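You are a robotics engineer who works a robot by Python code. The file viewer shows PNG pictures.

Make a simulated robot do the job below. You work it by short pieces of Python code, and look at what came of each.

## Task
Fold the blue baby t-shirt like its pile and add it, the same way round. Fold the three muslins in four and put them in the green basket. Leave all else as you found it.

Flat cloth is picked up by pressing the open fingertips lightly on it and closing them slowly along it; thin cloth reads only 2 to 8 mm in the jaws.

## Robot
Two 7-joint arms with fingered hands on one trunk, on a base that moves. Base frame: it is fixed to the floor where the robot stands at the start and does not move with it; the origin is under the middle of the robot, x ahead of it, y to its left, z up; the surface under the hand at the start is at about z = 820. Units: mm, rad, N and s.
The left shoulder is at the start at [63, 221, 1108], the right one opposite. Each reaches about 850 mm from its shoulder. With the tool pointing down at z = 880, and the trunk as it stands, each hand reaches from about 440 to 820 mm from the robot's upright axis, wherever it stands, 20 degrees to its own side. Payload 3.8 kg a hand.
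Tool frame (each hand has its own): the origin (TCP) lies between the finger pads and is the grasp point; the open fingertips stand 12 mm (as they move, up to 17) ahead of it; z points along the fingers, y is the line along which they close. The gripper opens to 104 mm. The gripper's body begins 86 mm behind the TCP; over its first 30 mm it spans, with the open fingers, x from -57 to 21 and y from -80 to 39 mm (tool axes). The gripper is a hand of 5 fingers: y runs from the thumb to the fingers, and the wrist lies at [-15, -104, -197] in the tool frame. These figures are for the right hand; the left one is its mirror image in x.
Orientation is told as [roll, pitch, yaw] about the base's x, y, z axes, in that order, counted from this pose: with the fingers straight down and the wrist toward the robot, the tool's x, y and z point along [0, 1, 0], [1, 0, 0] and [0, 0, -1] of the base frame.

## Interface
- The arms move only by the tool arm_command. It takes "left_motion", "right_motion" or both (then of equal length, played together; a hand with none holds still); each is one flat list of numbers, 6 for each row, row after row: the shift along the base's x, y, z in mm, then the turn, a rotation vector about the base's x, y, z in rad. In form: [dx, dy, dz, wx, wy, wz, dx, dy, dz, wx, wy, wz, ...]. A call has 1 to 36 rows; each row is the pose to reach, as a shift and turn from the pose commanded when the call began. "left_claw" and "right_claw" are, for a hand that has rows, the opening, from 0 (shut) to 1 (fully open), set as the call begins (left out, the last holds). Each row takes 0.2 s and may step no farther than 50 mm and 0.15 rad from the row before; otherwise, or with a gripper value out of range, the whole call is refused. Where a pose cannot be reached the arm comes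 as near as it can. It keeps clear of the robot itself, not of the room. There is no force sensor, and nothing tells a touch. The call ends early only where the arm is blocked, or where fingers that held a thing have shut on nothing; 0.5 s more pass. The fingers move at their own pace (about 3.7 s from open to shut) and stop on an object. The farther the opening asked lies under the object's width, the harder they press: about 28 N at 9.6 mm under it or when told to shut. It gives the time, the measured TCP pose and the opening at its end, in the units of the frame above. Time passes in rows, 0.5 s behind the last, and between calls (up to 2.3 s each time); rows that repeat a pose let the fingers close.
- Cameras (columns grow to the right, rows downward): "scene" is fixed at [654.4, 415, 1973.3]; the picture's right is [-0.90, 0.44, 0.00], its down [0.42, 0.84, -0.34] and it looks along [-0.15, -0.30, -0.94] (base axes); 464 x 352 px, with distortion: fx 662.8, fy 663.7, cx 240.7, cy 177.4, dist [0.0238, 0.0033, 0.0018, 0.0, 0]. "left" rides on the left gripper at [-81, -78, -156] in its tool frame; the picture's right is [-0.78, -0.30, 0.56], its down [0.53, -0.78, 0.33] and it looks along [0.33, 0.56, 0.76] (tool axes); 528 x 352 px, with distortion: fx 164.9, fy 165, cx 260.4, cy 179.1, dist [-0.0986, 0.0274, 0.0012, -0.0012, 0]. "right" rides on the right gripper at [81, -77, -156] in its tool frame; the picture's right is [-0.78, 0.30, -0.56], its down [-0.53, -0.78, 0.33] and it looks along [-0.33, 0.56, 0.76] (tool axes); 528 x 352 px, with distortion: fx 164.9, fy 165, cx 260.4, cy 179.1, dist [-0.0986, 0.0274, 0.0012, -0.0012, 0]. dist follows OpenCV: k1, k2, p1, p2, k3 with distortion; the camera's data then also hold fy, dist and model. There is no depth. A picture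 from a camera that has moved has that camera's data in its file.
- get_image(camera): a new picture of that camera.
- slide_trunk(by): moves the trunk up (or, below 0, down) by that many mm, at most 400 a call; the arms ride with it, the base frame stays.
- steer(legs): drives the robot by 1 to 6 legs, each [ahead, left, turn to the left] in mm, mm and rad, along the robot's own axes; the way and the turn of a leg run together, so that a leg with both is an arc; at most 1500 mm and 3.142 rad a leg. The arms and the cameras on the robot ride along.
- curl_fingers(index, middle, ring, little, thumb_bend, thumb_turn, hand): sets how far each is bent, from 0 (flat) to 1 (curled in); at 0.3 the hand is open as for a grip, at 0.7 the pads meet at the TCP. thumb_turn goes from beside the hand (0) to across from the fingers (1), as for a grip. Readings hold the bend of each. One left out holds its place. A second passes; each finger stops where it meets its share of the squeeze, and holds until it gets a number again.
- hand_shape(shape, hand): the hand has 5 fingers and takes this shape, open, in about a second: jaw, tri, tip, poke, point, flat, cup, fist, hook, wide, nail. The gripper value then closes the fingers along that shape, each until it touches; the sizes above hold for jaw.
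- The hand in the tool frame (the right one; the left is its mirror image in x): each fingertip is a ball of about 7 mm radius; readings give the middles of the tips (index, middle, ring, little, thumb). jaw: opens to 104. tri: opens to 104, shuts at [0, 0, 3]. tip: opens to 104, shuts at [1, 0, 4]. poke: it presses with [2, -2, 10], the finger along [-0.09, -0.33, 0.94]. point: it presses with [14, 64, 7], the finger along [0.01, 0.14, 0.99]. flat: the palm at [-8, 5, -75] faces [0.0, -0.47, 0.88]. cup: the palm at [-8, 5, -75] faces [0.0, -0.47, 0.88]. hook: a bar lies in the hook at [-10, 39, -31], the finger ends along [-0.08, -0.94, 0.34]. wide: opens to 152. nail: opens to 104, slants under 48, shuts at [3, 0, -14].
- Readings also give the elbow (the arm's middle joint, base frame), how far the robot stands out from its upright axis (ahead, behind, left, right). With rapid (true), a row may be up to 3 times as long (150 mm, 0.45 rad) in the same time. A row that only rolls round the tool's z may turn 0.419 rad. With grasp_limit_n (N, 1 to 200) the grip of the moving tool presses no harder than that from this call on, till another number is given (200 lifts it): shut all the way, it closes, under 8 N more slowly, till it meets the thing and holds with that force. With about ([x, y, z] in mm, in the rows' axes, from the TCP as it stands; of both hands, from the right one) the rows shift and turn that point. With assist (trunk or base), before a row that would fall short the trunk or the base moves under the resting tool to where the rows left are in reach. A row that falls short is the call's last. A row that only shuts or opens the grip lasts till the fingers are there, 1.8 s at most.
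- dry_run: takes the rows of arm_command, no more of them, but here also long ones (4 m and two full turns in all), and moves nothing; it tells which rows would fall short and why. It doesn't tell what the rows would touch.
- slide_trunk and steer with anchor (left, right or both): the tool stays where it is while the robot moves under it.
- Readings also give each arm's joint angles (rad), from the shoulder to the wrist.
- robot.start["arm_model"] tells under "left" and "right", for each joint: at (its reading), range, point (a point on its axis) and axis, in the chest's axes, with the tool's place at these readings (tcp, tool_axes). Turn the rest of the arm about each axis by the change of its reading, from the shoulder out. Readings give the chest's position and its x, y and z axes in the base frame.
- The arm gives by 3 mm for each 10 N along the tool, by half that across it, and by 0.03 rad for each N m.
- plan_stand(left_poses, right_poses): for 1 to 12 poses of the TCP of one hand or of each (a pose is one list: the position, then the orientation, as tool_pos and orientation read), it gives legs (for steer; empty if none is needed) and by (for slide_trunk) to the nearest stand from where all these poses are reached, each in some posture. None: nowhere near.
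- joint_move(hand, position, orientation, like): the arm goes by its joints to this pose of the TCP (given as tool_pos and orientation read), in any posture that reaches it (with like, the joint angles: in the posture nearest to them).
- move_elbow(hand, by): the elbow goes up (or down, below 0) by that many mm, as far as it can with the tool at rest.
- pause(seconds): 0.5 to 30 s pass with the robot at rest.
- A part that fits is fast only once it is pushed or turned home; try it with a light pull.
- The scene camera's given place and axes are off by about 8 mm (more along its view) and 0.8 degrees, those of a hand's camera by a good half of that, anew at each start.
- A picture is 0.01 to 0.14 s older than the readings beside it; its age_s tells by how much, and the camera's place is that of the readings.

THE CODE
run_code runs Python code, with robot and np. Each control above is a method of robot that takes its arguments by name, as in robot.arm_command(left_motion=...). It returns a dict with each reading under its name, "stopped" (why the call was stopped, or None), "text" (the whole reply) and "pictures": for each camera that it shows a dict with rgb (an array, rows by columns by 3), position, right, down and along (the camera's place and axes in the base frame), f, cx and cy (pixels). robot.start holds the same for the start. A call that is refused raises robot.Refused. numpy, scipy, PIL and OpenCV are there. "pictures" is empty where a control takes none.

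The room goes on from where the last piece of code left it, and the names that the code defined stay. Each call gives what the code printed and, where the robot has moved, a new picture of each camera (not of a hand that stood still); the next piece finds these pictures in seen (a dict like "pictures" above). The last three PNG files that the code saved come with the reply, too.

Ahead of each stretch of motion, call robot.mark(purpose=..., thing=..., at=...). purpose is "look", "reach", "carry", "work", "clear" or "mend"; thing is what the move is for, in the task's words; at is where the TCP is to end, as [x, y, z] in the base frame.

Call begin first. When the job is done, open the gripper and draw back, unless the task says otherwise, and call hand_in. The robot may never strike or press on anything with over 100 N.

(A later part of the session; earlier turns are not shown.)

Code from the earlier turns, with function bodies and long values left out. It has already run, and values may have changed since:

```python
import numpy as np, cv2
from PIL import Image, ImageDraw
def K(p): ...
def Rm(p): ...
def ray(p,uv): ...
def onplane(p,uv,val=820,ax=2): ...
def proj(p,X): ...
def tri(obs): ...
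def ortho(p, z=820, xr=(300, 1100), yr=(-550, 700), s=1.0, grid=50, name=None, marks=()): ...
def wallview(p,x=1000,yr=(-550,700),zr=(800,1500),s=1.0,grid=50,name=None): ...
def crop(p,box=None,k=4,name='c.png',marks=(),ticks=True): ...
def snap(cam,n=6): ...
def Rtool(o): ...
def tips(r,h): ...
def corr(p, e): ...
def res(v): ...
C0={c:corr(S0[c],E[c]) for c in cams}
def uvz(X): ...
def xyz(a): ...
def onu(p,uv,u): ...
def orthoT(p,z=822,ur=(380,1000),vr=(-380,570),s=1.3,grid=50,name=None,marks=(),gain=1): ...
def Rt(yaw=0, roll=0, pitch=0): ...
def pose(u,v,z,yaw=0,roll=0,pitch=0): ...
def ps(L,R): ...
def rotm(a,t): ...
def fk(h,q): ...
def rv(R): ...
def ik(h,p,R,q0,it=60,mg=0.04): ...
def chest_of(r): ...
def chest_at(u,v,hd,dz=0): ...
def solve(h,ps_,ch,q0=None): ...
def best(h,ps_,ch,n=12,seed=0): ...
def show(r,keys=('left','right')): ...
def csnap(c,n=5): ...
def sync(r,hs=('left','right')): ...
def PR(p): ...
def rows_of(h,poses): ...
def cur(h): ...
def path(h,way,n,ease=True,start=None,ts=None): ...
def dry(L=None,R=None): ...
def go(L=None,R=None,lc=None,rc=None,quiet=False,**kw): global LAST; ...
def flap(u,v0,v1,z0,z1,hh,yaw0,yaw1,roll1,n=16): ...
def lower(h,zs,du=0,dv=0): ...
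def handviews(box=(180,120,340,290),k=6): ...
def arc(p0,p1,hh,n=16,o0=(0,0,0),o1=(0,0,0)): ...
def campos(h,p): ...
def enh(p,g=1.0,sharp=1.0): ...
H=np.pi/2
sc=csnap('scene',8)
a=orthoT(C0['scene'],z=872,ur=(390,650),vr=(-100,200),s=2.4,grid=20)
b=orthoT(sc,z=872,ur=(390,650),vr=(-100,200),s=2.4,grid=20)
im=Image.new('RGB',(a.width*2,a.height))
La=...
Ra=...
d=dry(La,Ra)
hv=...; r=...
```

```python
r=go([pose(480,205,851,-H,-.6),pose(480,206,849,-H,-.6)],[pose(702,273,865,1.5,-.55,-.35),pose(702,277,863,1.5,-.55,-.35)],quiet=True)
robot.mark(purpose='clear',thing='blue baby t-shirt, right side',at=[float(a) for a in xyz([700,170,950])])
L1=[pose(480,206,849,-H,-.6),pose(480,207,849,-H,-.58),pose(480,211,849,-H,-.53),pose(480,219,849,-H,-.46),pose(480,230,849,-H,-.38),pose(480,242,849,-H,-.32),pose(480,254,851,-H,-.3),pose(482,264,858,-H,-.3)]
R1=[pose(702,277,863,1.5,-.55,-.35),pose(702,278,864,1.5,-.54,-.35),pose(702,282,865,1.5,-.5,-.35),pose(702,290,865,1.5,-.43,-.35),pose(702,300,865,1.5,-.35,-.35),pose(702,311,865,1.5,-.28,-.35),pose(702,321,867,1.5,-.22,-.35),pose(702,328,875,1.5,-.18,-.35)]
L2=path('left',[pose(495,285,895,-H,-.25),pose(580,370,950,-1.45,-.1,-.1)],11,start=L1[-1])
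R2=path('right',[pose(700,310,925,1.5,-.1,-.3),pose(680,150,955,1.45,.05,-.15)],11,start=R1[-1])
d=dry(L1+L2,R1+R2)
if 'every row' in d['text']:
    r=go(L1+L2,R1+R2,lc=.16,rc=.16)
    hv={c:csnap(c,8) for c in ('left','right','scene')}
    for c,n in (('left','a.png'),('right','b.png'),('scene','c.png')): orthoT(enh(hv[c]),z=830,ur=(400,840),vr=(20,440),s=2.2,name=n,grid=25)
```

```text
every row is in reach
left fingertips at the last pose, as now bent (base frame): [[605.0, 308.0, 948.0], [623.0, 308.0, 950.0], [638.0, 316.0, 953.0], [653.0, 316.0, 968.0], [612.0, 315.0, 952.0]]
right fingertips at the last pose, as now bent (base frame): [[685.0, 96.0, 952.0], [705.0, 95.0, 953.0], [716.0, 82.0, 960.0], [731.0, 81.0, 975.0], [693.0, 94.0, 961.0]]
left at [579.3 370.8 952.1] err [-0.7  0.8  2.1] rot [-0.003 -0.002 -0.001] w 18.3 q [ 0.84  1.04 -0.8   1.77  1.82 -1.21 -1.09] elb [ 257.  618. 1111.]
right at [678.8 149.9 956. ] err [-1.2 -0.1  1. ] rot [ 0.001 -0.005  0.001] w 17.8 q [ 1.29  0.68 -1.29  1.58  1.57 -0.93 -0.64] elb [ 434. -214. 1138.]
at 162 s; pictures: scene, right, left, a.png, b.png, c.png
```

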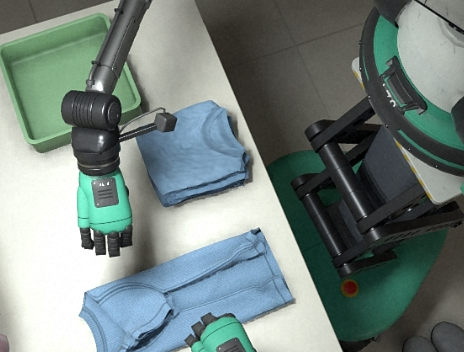

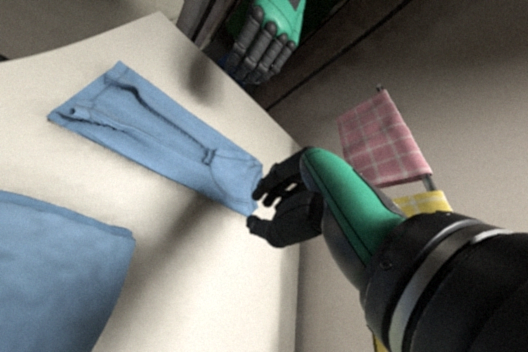

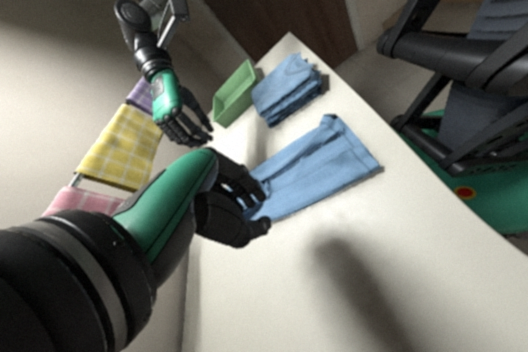

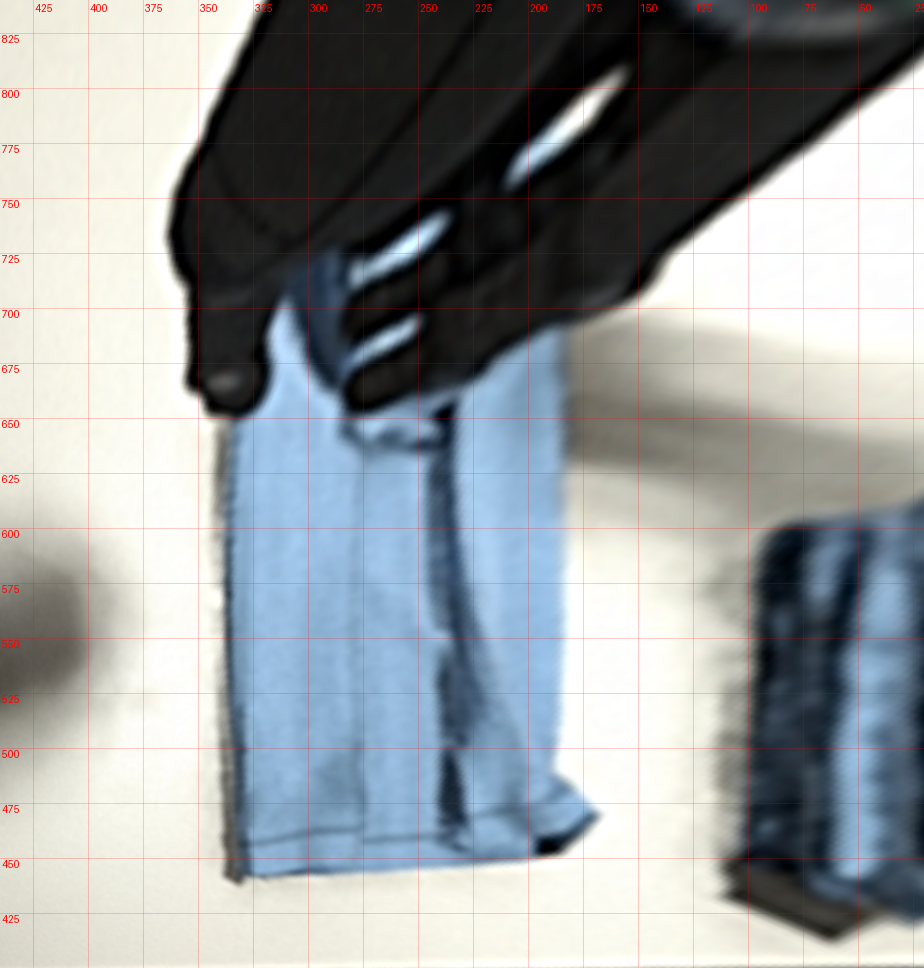

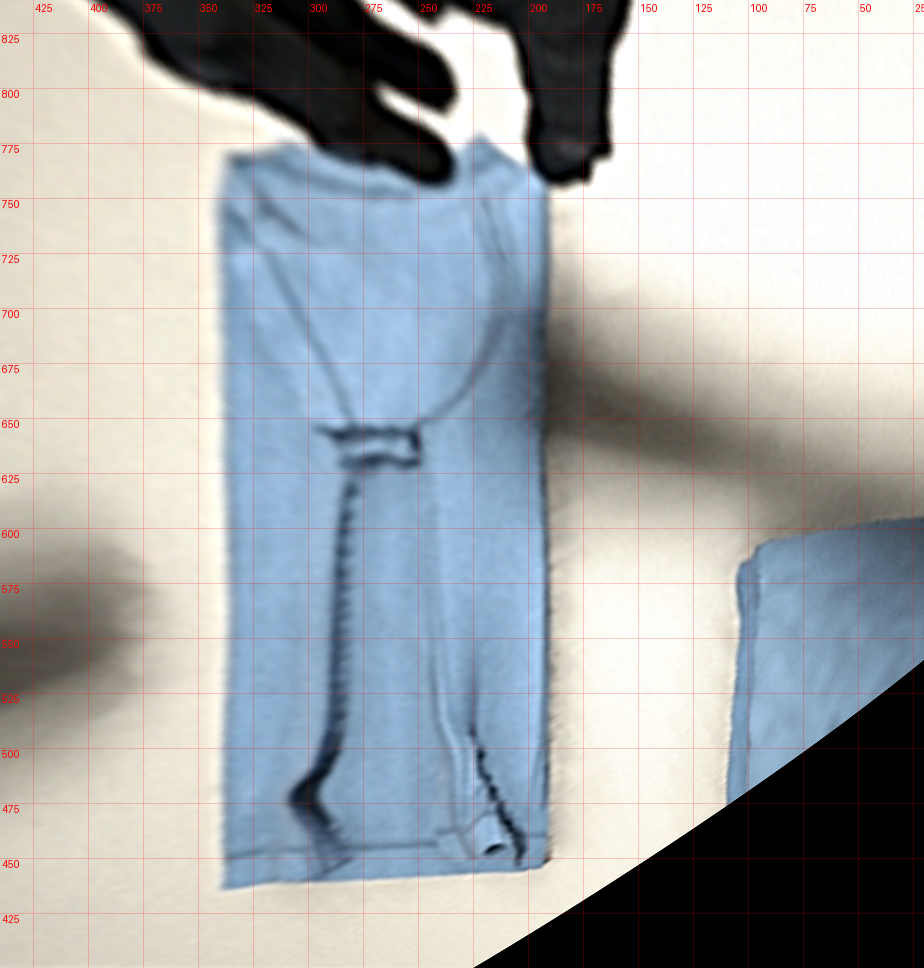

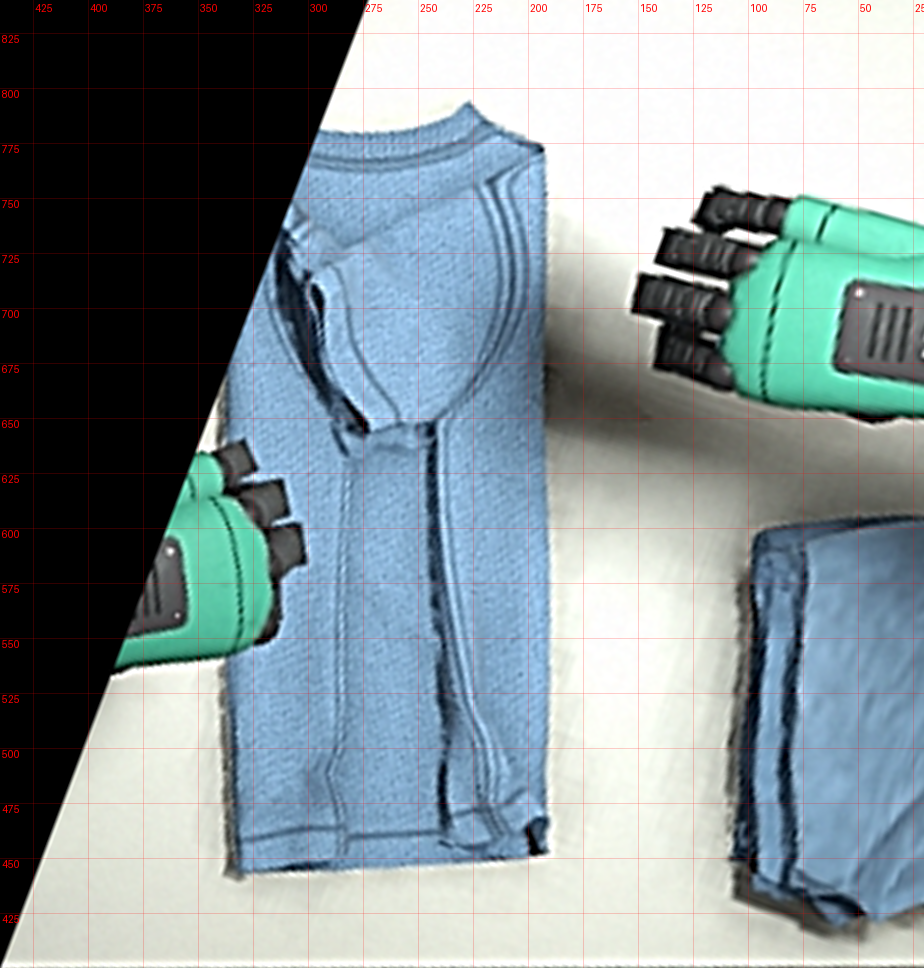

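```python
hv={c:csnap(c,12) for c in ('left','right','scene')}
crop(enh(hv['left']),(295,100,395,185),10,'a.png')
crop(enh(hv['right']),(35,55,145,150),9,'b.png')
crop(enh(hv['scene']),(210,215,305,310),10,'c.png')
```

```text
at 162 s; pictures: a.png, b.png, c.png
```

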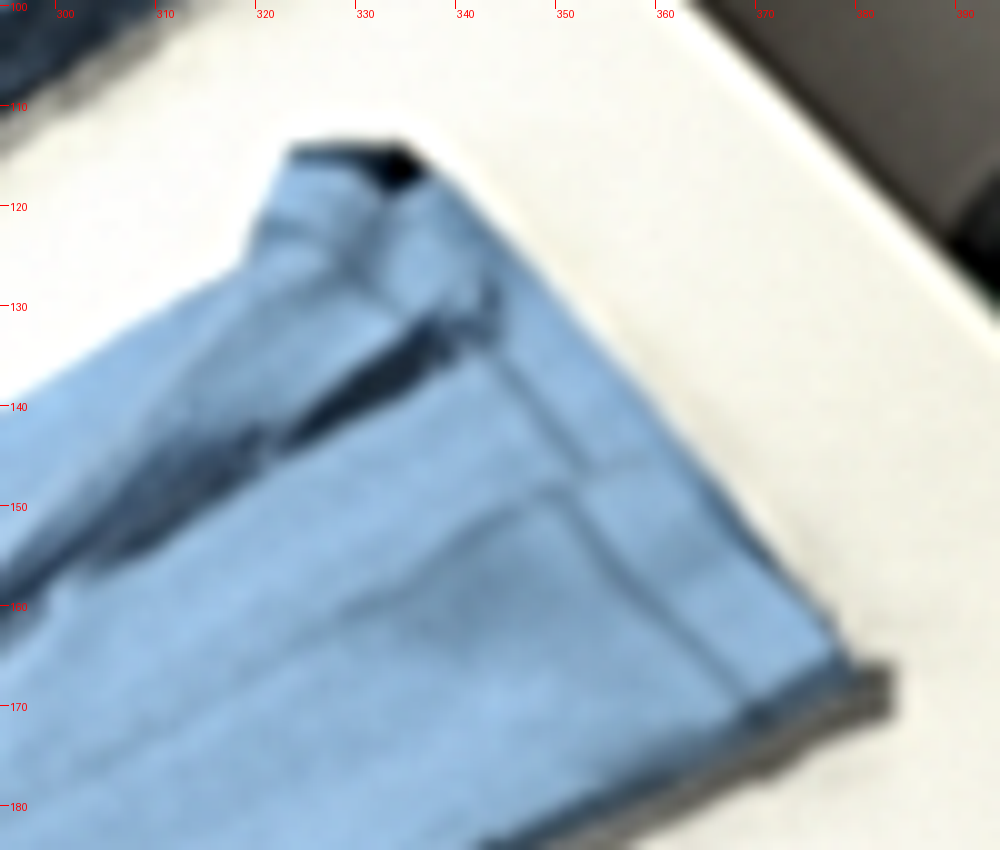

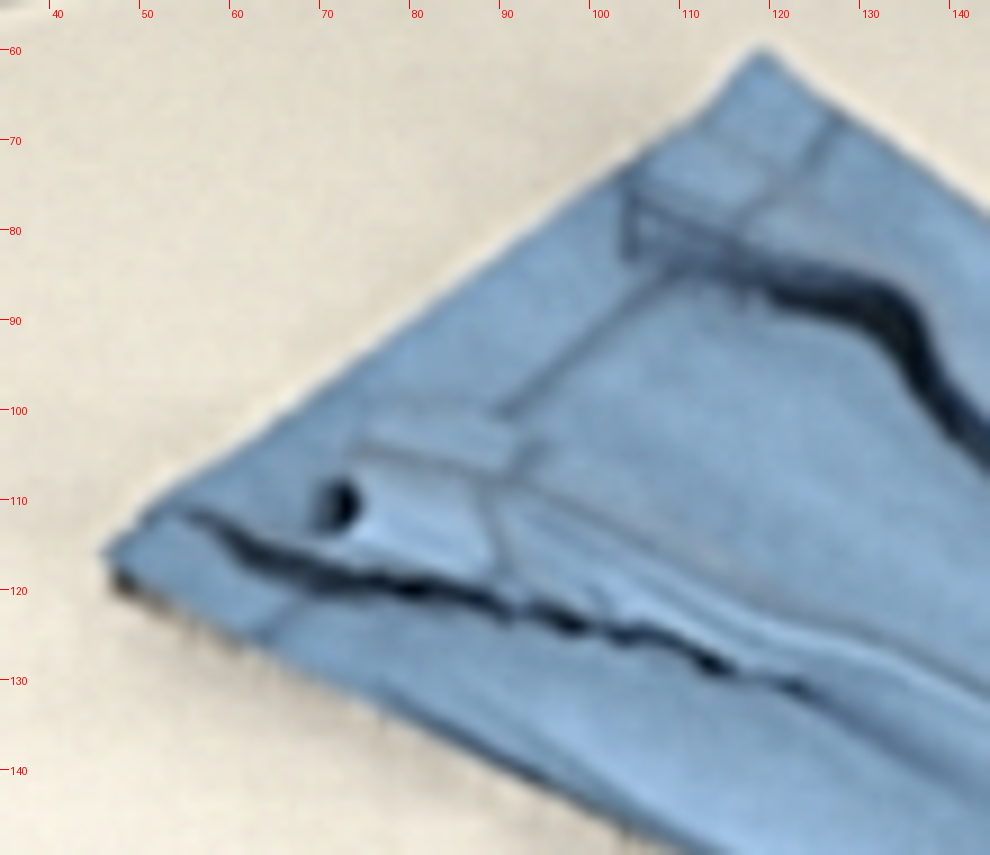

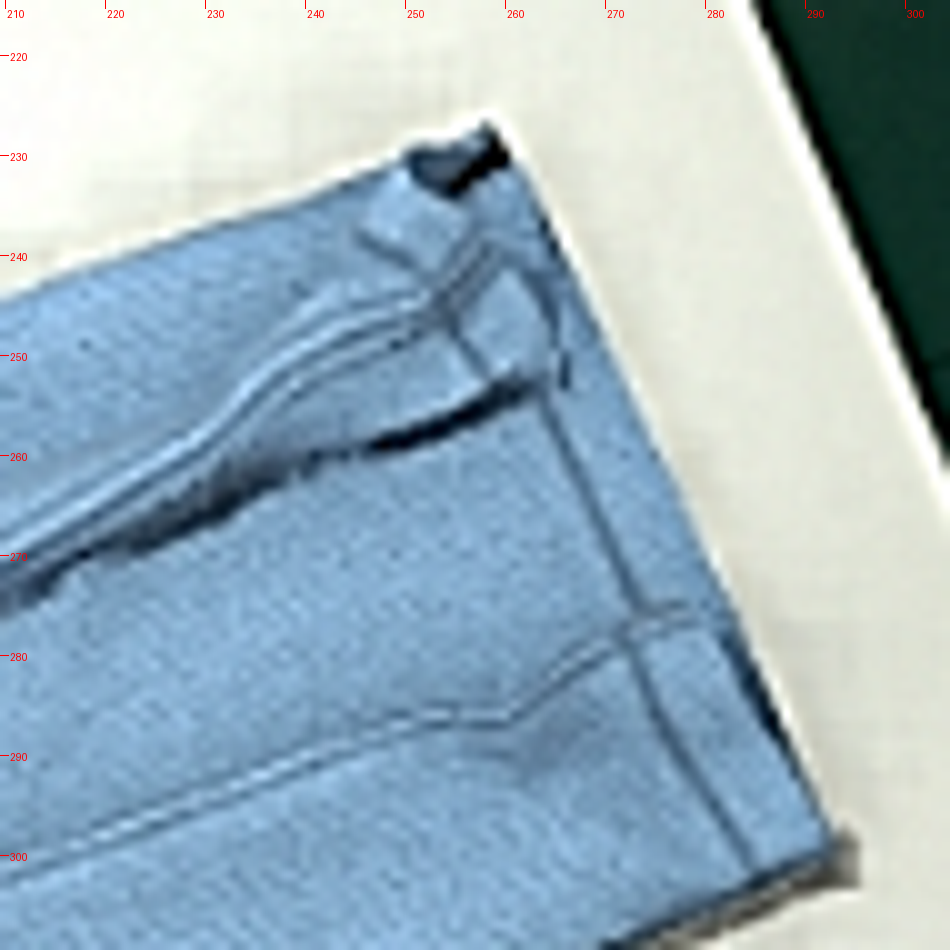

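```python
Lp=(460,317,839,-.35,-.15,-.18);Rp=(468,210,832,.35,.15,-.18)
def up(p,dz): return pose(p[0],p[1],p[2]+dz,*p[3:])
La=path('left',[pose(490,340,915,-.7,-.15,-.15),up(Lp,28)],13)
Ra=path('right',[pose(520,185,925,.75,.15,-.15),up(Rp,35)],13)
Lf=arc((468,315,839),(752,323,868),115,18,Lp[3:],(-.35,-.15,.25))
Rf=arc((476,212,832),(750,218,862),115,18,Rp[3:],(.35,.15,.25))
print(campos('left',La[-1]),campos('right',Ra[-1]))
d=dry(La+Lf,Ra+Rf)
```

```text
[ 332.658  288.443 1008.243] [ 340.658  238.557 1008.243]
every row is in reach
left fingertips at the last pose, as now bent (base frame): [[787.0, 240.0, 865.0], [795.0, 255.0, 861.0], [804.0, 270.0, 861.0], [814.0, 283.0, 869.0], [762.0, 260.0, 870.0]]
right fingertips at the last pose, as now bent (base frame): [[779.0, 159.0, 858.0], [783.0, 143.0, 854.0], [788.0, 127.0, 854.0], [796.0, 112.0, 862.0], [750.0, 144.0, 863.0]]
at 162 s; pictures: scene
```

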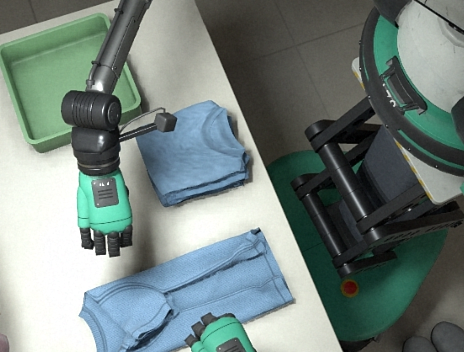

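```python
Lp=(460,317,839,-.35,-.18,-.18);Rp=(468,210,832,.35,.18,-.18)
La=path('left',[pose(490,340,915,-.7,-.18,-.15),up(Lp,28)],13)
Ra=path('right',[pose(520,185,925,.75,.18,-.15),up(Rp,35)],13)
print(min(np.linalg.norm(campos('left',a)-campos('right',b)) for a,b in zip(La,Ra)))
robot.mark(purpose='reach',thing='blue baby t-shirt, hem corners',at=up(Rp,0)[:3])
r=go(La,Ra,lc=.27,rc=.27)
hv={c:csnap(c,8) for c in ('left','right')}
for c,n in (('left','a.png'),('right','b.png')):
    T=tips(r,c);print(uvz(T).round(1));T2=T.copy();T2[:,2]=826 if c=='left' else 820
    crop(enh(hv[c],.7),(170,120,360,290),5,n,marks=np.r_[T,T2])
```

```text
58.93104162614067
left at [459.4 317.1 869.4] err [-0.6  0.1  2.4] rot [-0.002 -0.007 -0.004] w 28.6 q [ 0.18  1.4  -0.87  2.48  0.05 -0.65  1.21] elb [ 151.  650. 1145.]
right at [467.  209.4 867.9] err [-1.  -0.6  0.9] rot [-0.003 -0.006  0.002] w 28.6 q [ 0.65  0.59 -1.43  2.29 -0.16 -1.41  1.34] elb [ 346. -199. 1001.]
[[478.2 304.7 871.3]
 [483.3 319.5 869.4]
 [489.6 336.3 871.1]
 [493.4 351.1 881.5]
 [440.2 323.1 861.1]]
[[485.  221.8 869.5]
 [490.6 205.7 867.1]
 [496.5 190.1 870. ]
 [500.7 175.9 880.5]
 [447.5 203.1 859.7]]
at 165 s; pictures: scene, right, left, a.png, b.png
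```

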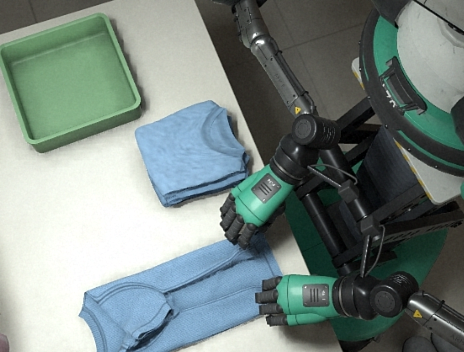

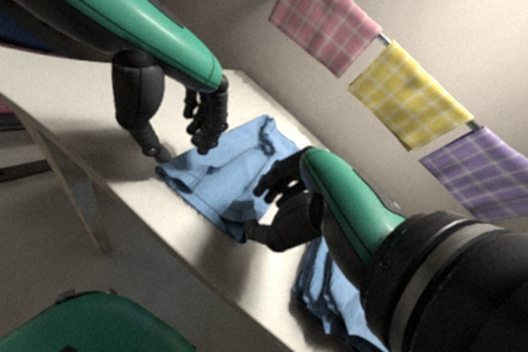

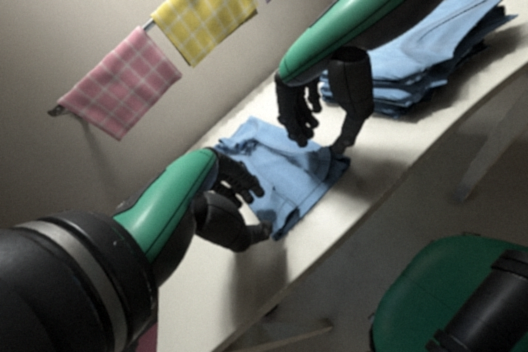

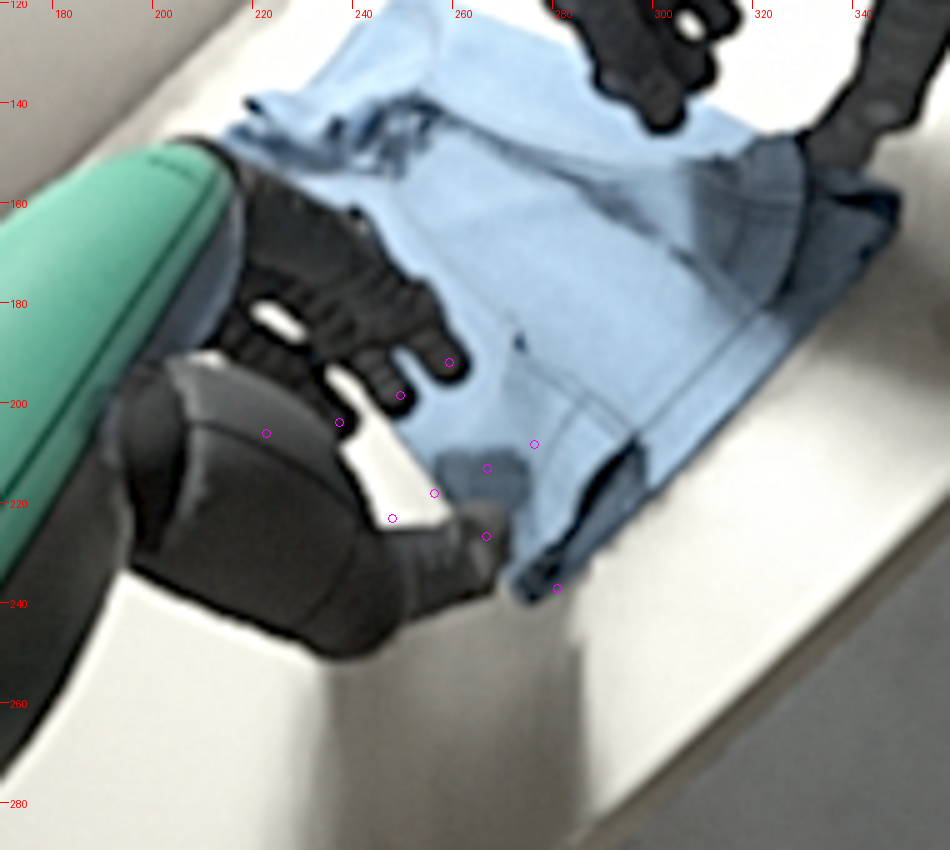

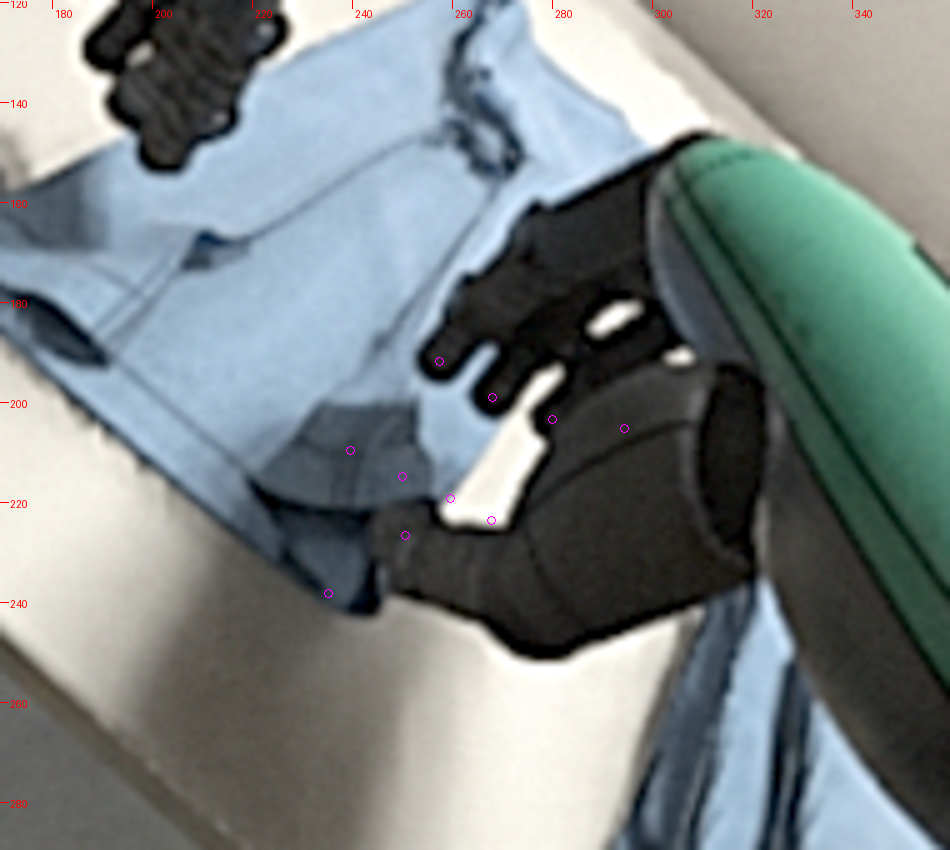

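```python
Lp=(457,317,834,-.35,-.18,-.18);Rp=(463,210,828.5,.35,.18,-.18)
r=go([up(Lp,z) for z in (22,11,3,0)],[up(Rp,z) for z in (26,13,4,0)])
print(r['left_fingertips'],r['right_fingertips'])
hv=handviews((180,130,340,280),6)
```

```text
left at [455.3 316.3 838.9] err [-1.7 -0.7  4.9] rot [-0.001 -0.009 -0.007] w 29.1 q [ 0.13  1.33 -0.89  2.41 -0.05 -0.61  1.22] elb [ 148.  645. 1125.]
right at [460.5 209.5 833.8] err [-2.5 -0.5  5.3] rot [-0.002 -0.004  0.004] w 29.3 q [ 0.62  0.59 -1.48  2.22 -0.24 -1.34  1.4 ] elb [ 337. -201.  996.]
[[-5.4, 21.6, 3.9], [10.4, 21.3, 4.0], [28.0, 22.3, 0.5], [42.0, 23.6, -11.4], [0.5, -20.5, 2.1]] [[5.7, 20.8, 3.9], [-11.5, 20.4, 4.5], [-27.8, 21.7, 0.1], [-41.4, 23.6, -11.8], [-0.1, -19.6, 2.0]]
at 166 s; pictures: scene, right, left, a.png, b.png
```

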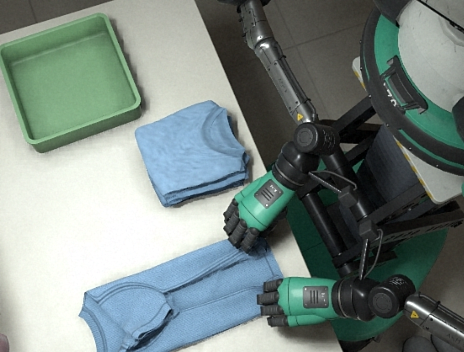

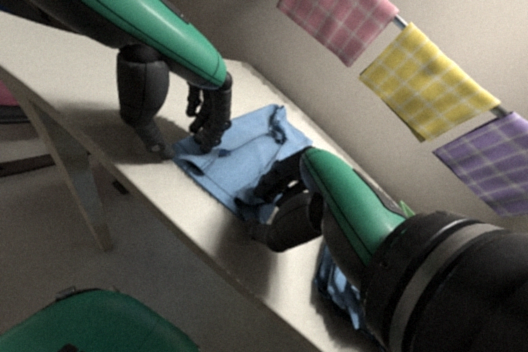

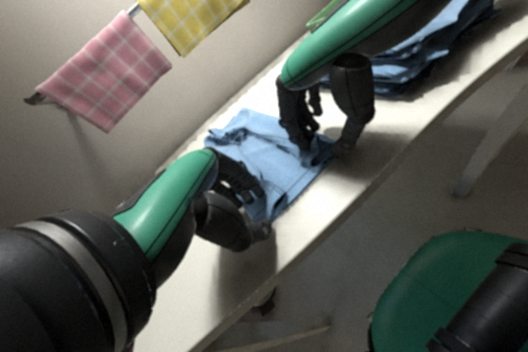

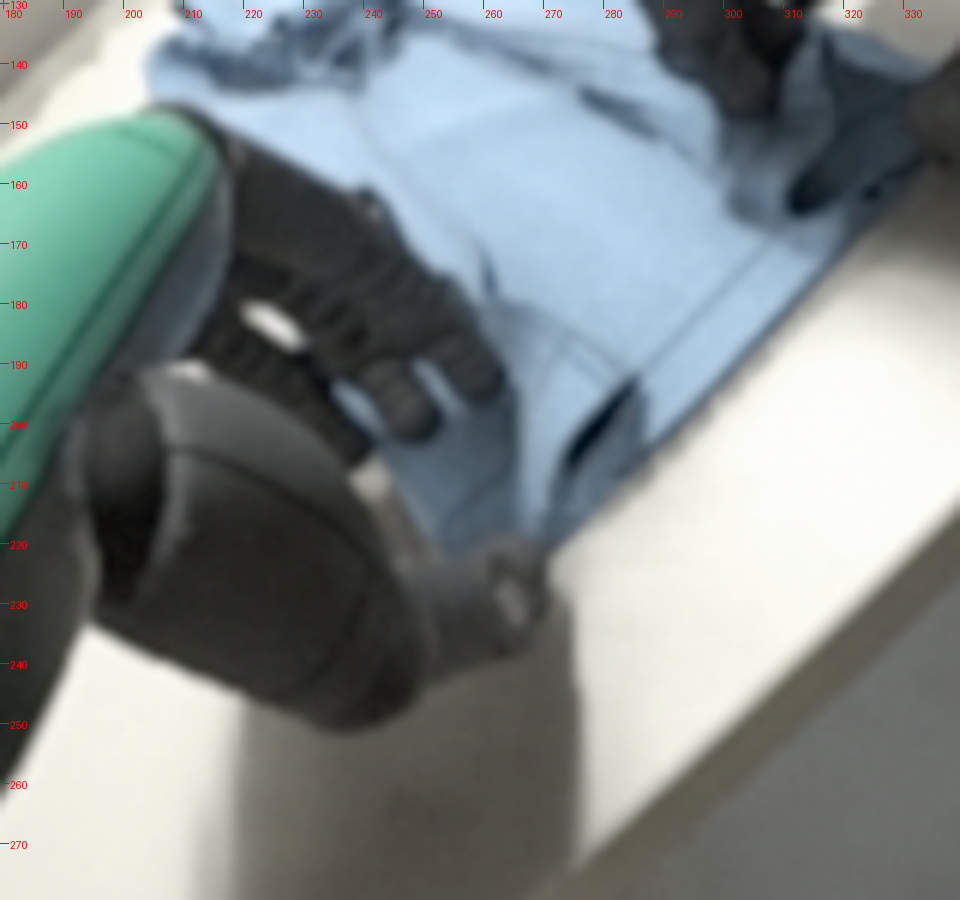

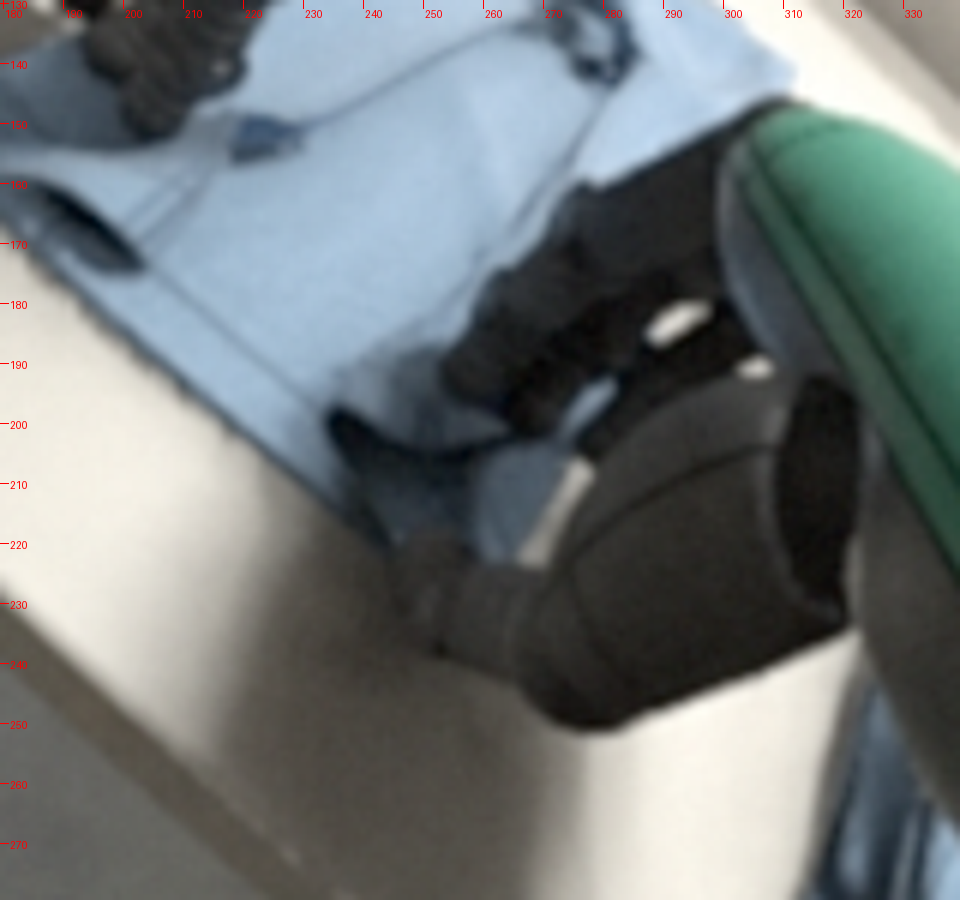

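```python
La=[pose(457+min(7,1.6*i),317-min(2,.5*i),834-min(2,.4*i),*Lp[3:]) for i in range(1,8)]
Ra=[pose(463+min(7,1.6*i),210+min(2,.5*i),828.5-min(1,.2*i),*Rp[3:]) for i in range(1,8)]
r=go(La,Ra,lc=0,rc=0)
print(r['left_fingertips'],r['right_fingertips'])
Lf=arc((464,315,837),(748,323,874),112,22,Lp[3:],(-.35,-.18,.25))
Rf=arc((470,212,831),(746,218,868),112,22,Rp[3:],(.35,.18,.25))
robot.mark(purpose='work',thing='blue baby t-shirt, fold the hem up to the shoulders',at=Rf[-1][:3])
d=dry(Lf,Rf)
r=go(Lf[:6],Rf[:6])
hv=handviews((160,100,370,300),5)
```

```text
left at [462.9 313.7 837.7] err [-1.1 -1.3  5.7] rot [-0.002 -0.01  -0.   ] w 0.0 q [ 0.14  1.3  -0.9   2.39 -0.03 -0.62  1.2 ] elb [ 151.  643. 1117.]
right at [468.9 212.2 832.3] err [-1.1  0.2  4.8] rot [-0.001 -0.01   0.004] w 0.0 q [ 0.62  0.58 -1.47  2.2  -0.23 -1.32  1.39] elb [ 339. -199.  996.]
[[-5.6, 4.6, 5.1], [13.9, 2.5, 4.4], [27.9, -0.7, 0.4], [42.9, 2.3, -12.5], [1.5, -3.8, 2.4]] [[6.2, 4.4, 4.6], [-10.9, 3.8, 2.7], [-27.6, 0.6, 0.3], [-42.9, 1.5, -12.2], [0.4, -8.3, 2.9]]
every row is in reach
left fingertips at the last pose, as now bent (base frame): [[774.0, 245.0, 873.0], [781.0, 263.0, 868.0], [785.0, 277.0, 869.0], [797.0, 291.0, 876.0], [772.0, 256.0, 874.0]]
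right fingertips at the last pose, as now bent (base frame): [[763.0, 156.0, 865.0], [768.0, 140.0, 863.0], [769.0, 122.0, 862.0], [778.0, 107.0, 870.0], [754.0, 147.0, 868.0]]
left at [495.4 316.3 917.7] err [-0.5  0.4  1.9] rot [ 0.001 -0.004  0.001] w 0.0 q [ 0.44  1.34 -0.82  2.45  0.61 -0.78  0.88] elb [ 175.  649. 1140.]
right at [500.3 212.5 910.9] err [-0.7 -0.2  1.1] rot [-0.002 -0.004 -0.004] w 0.0 q [ 0.76  0.57 -1.27  2.28  0.15 -1.44  1.24] elb [ 372. -192. 1019.]
at 171 s; pictures: scene, right, left, a.png, b.png
```

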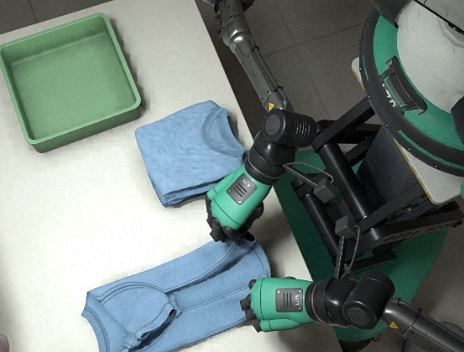

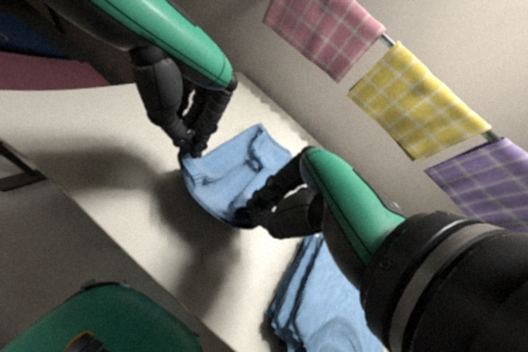

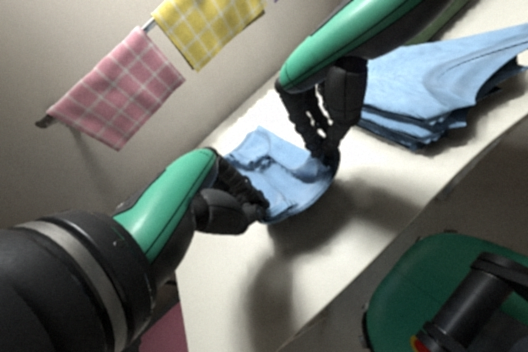

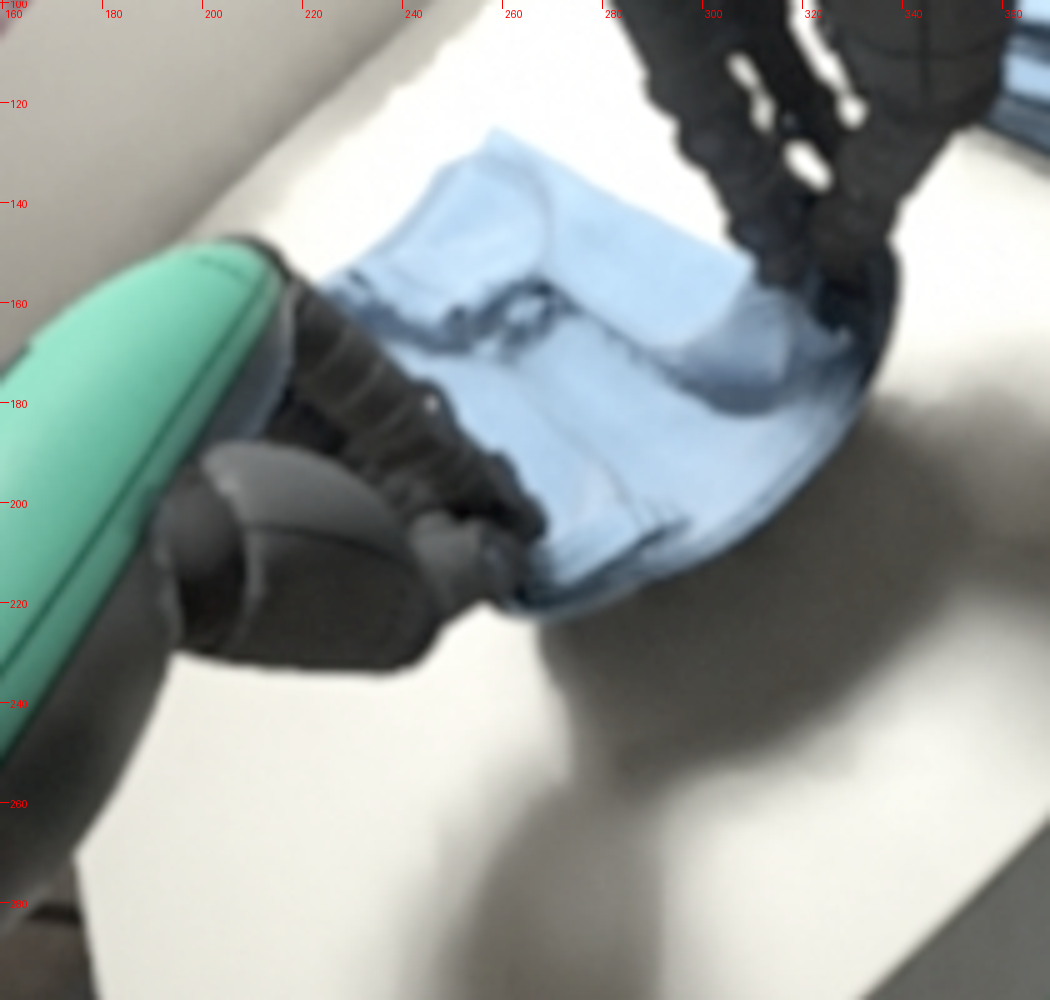

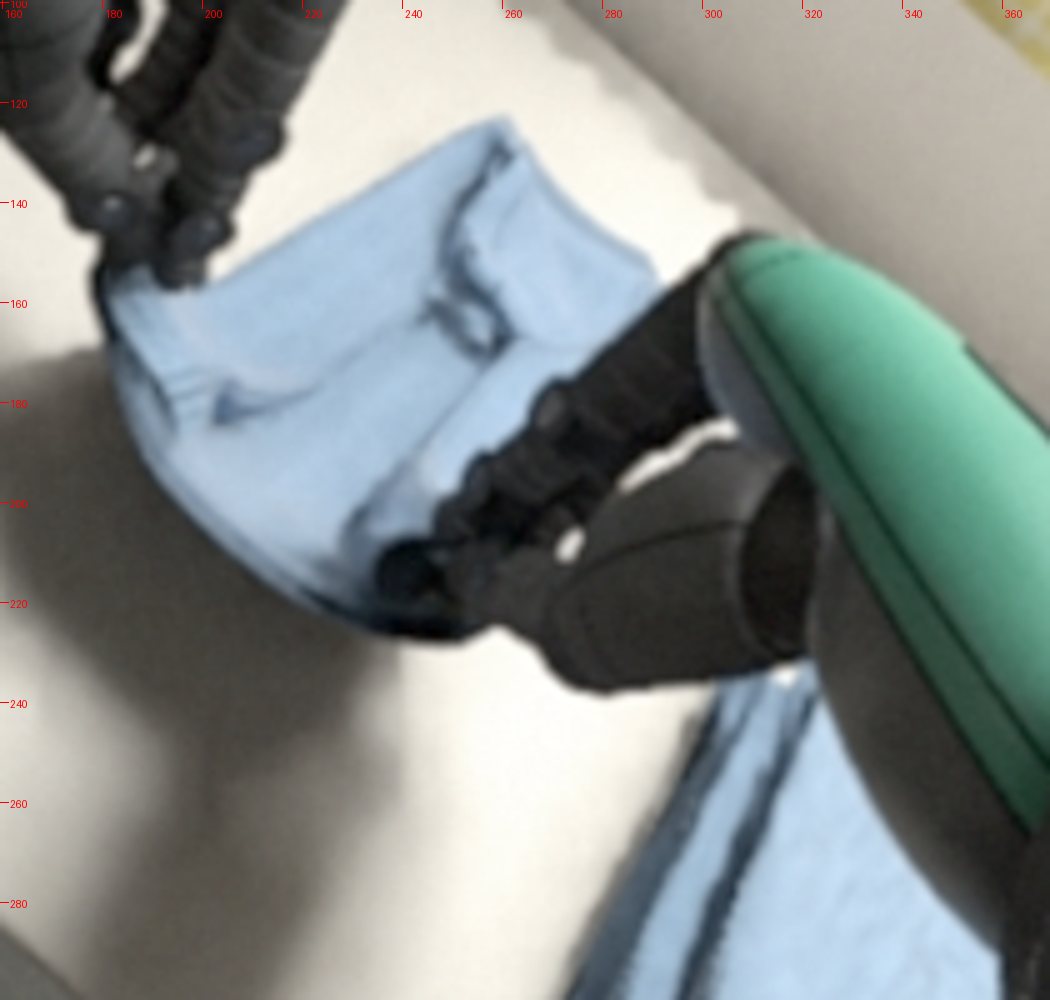

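```python
La=path('left',[pose(545,322,955,-.35,-.18,0),pose(615,327,968,-.35,-.18,.1),pose(685,330,940,-.35,-.18,.2),pose(724,331,892,-.35,-.18,.3)],14)
Ra=path('right',[pose(548,210,949,.35,.18,0),pose(616,209,962,.35,.18,.1),pose(685,209,934,.35,.18,.2),pose(723,209,886,.35,.18,.3)],14)
d=dry(La,Ra)
if 'every row' in d['text']:
    r=go(La,Ra)
    hv=handviews((160,100,400,320),4.5)
    orthoT(enh(csnap('scene')),z=835,ur=(480,840),vr=(100,440),s=2.6,name='c.png',grid=25)
```

```text
every row is in reach
left fingertips at the last pose, as now bent (base frame): [[749.0, 255.0, 891.0], [759.0, 273.0, 885.0], [762.0, 288.0, 886.0], [774.0, 301.0, 893.0], [749.0, 266.0, 892.0]]
right fingertips at the last pose, as now bent (base frame): [[736.0, 150.0, 885.0], [744.0, 133.0, 880.0], [745.0, 115.0, 880.0], [754.0, 100.0, 887.0], [731.0, 139.0, 886.0]]
left at [723.2 330.6 893.4] err [-0.8 -0.4  1.4] rot [ 0.002 -0.004 -0.001] w 0.0 q [ 1.09  0.5  -0.92  1.12  1.24 -1.22  0.02] elb [ 374.  505. 1089.]
right at [721.8 208.5 887.1] err [-1.2 -0.5  1.1] rot [ 0.    -0.002 -0.001] w 0.0 q [ 1.08  0.25 -1.    1.15  0.95 -1.18  0.51] elb [ 445.  -99. 1075.]
at 174 s; pictures: scene, right, left, a.png, b.png, c.png
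```

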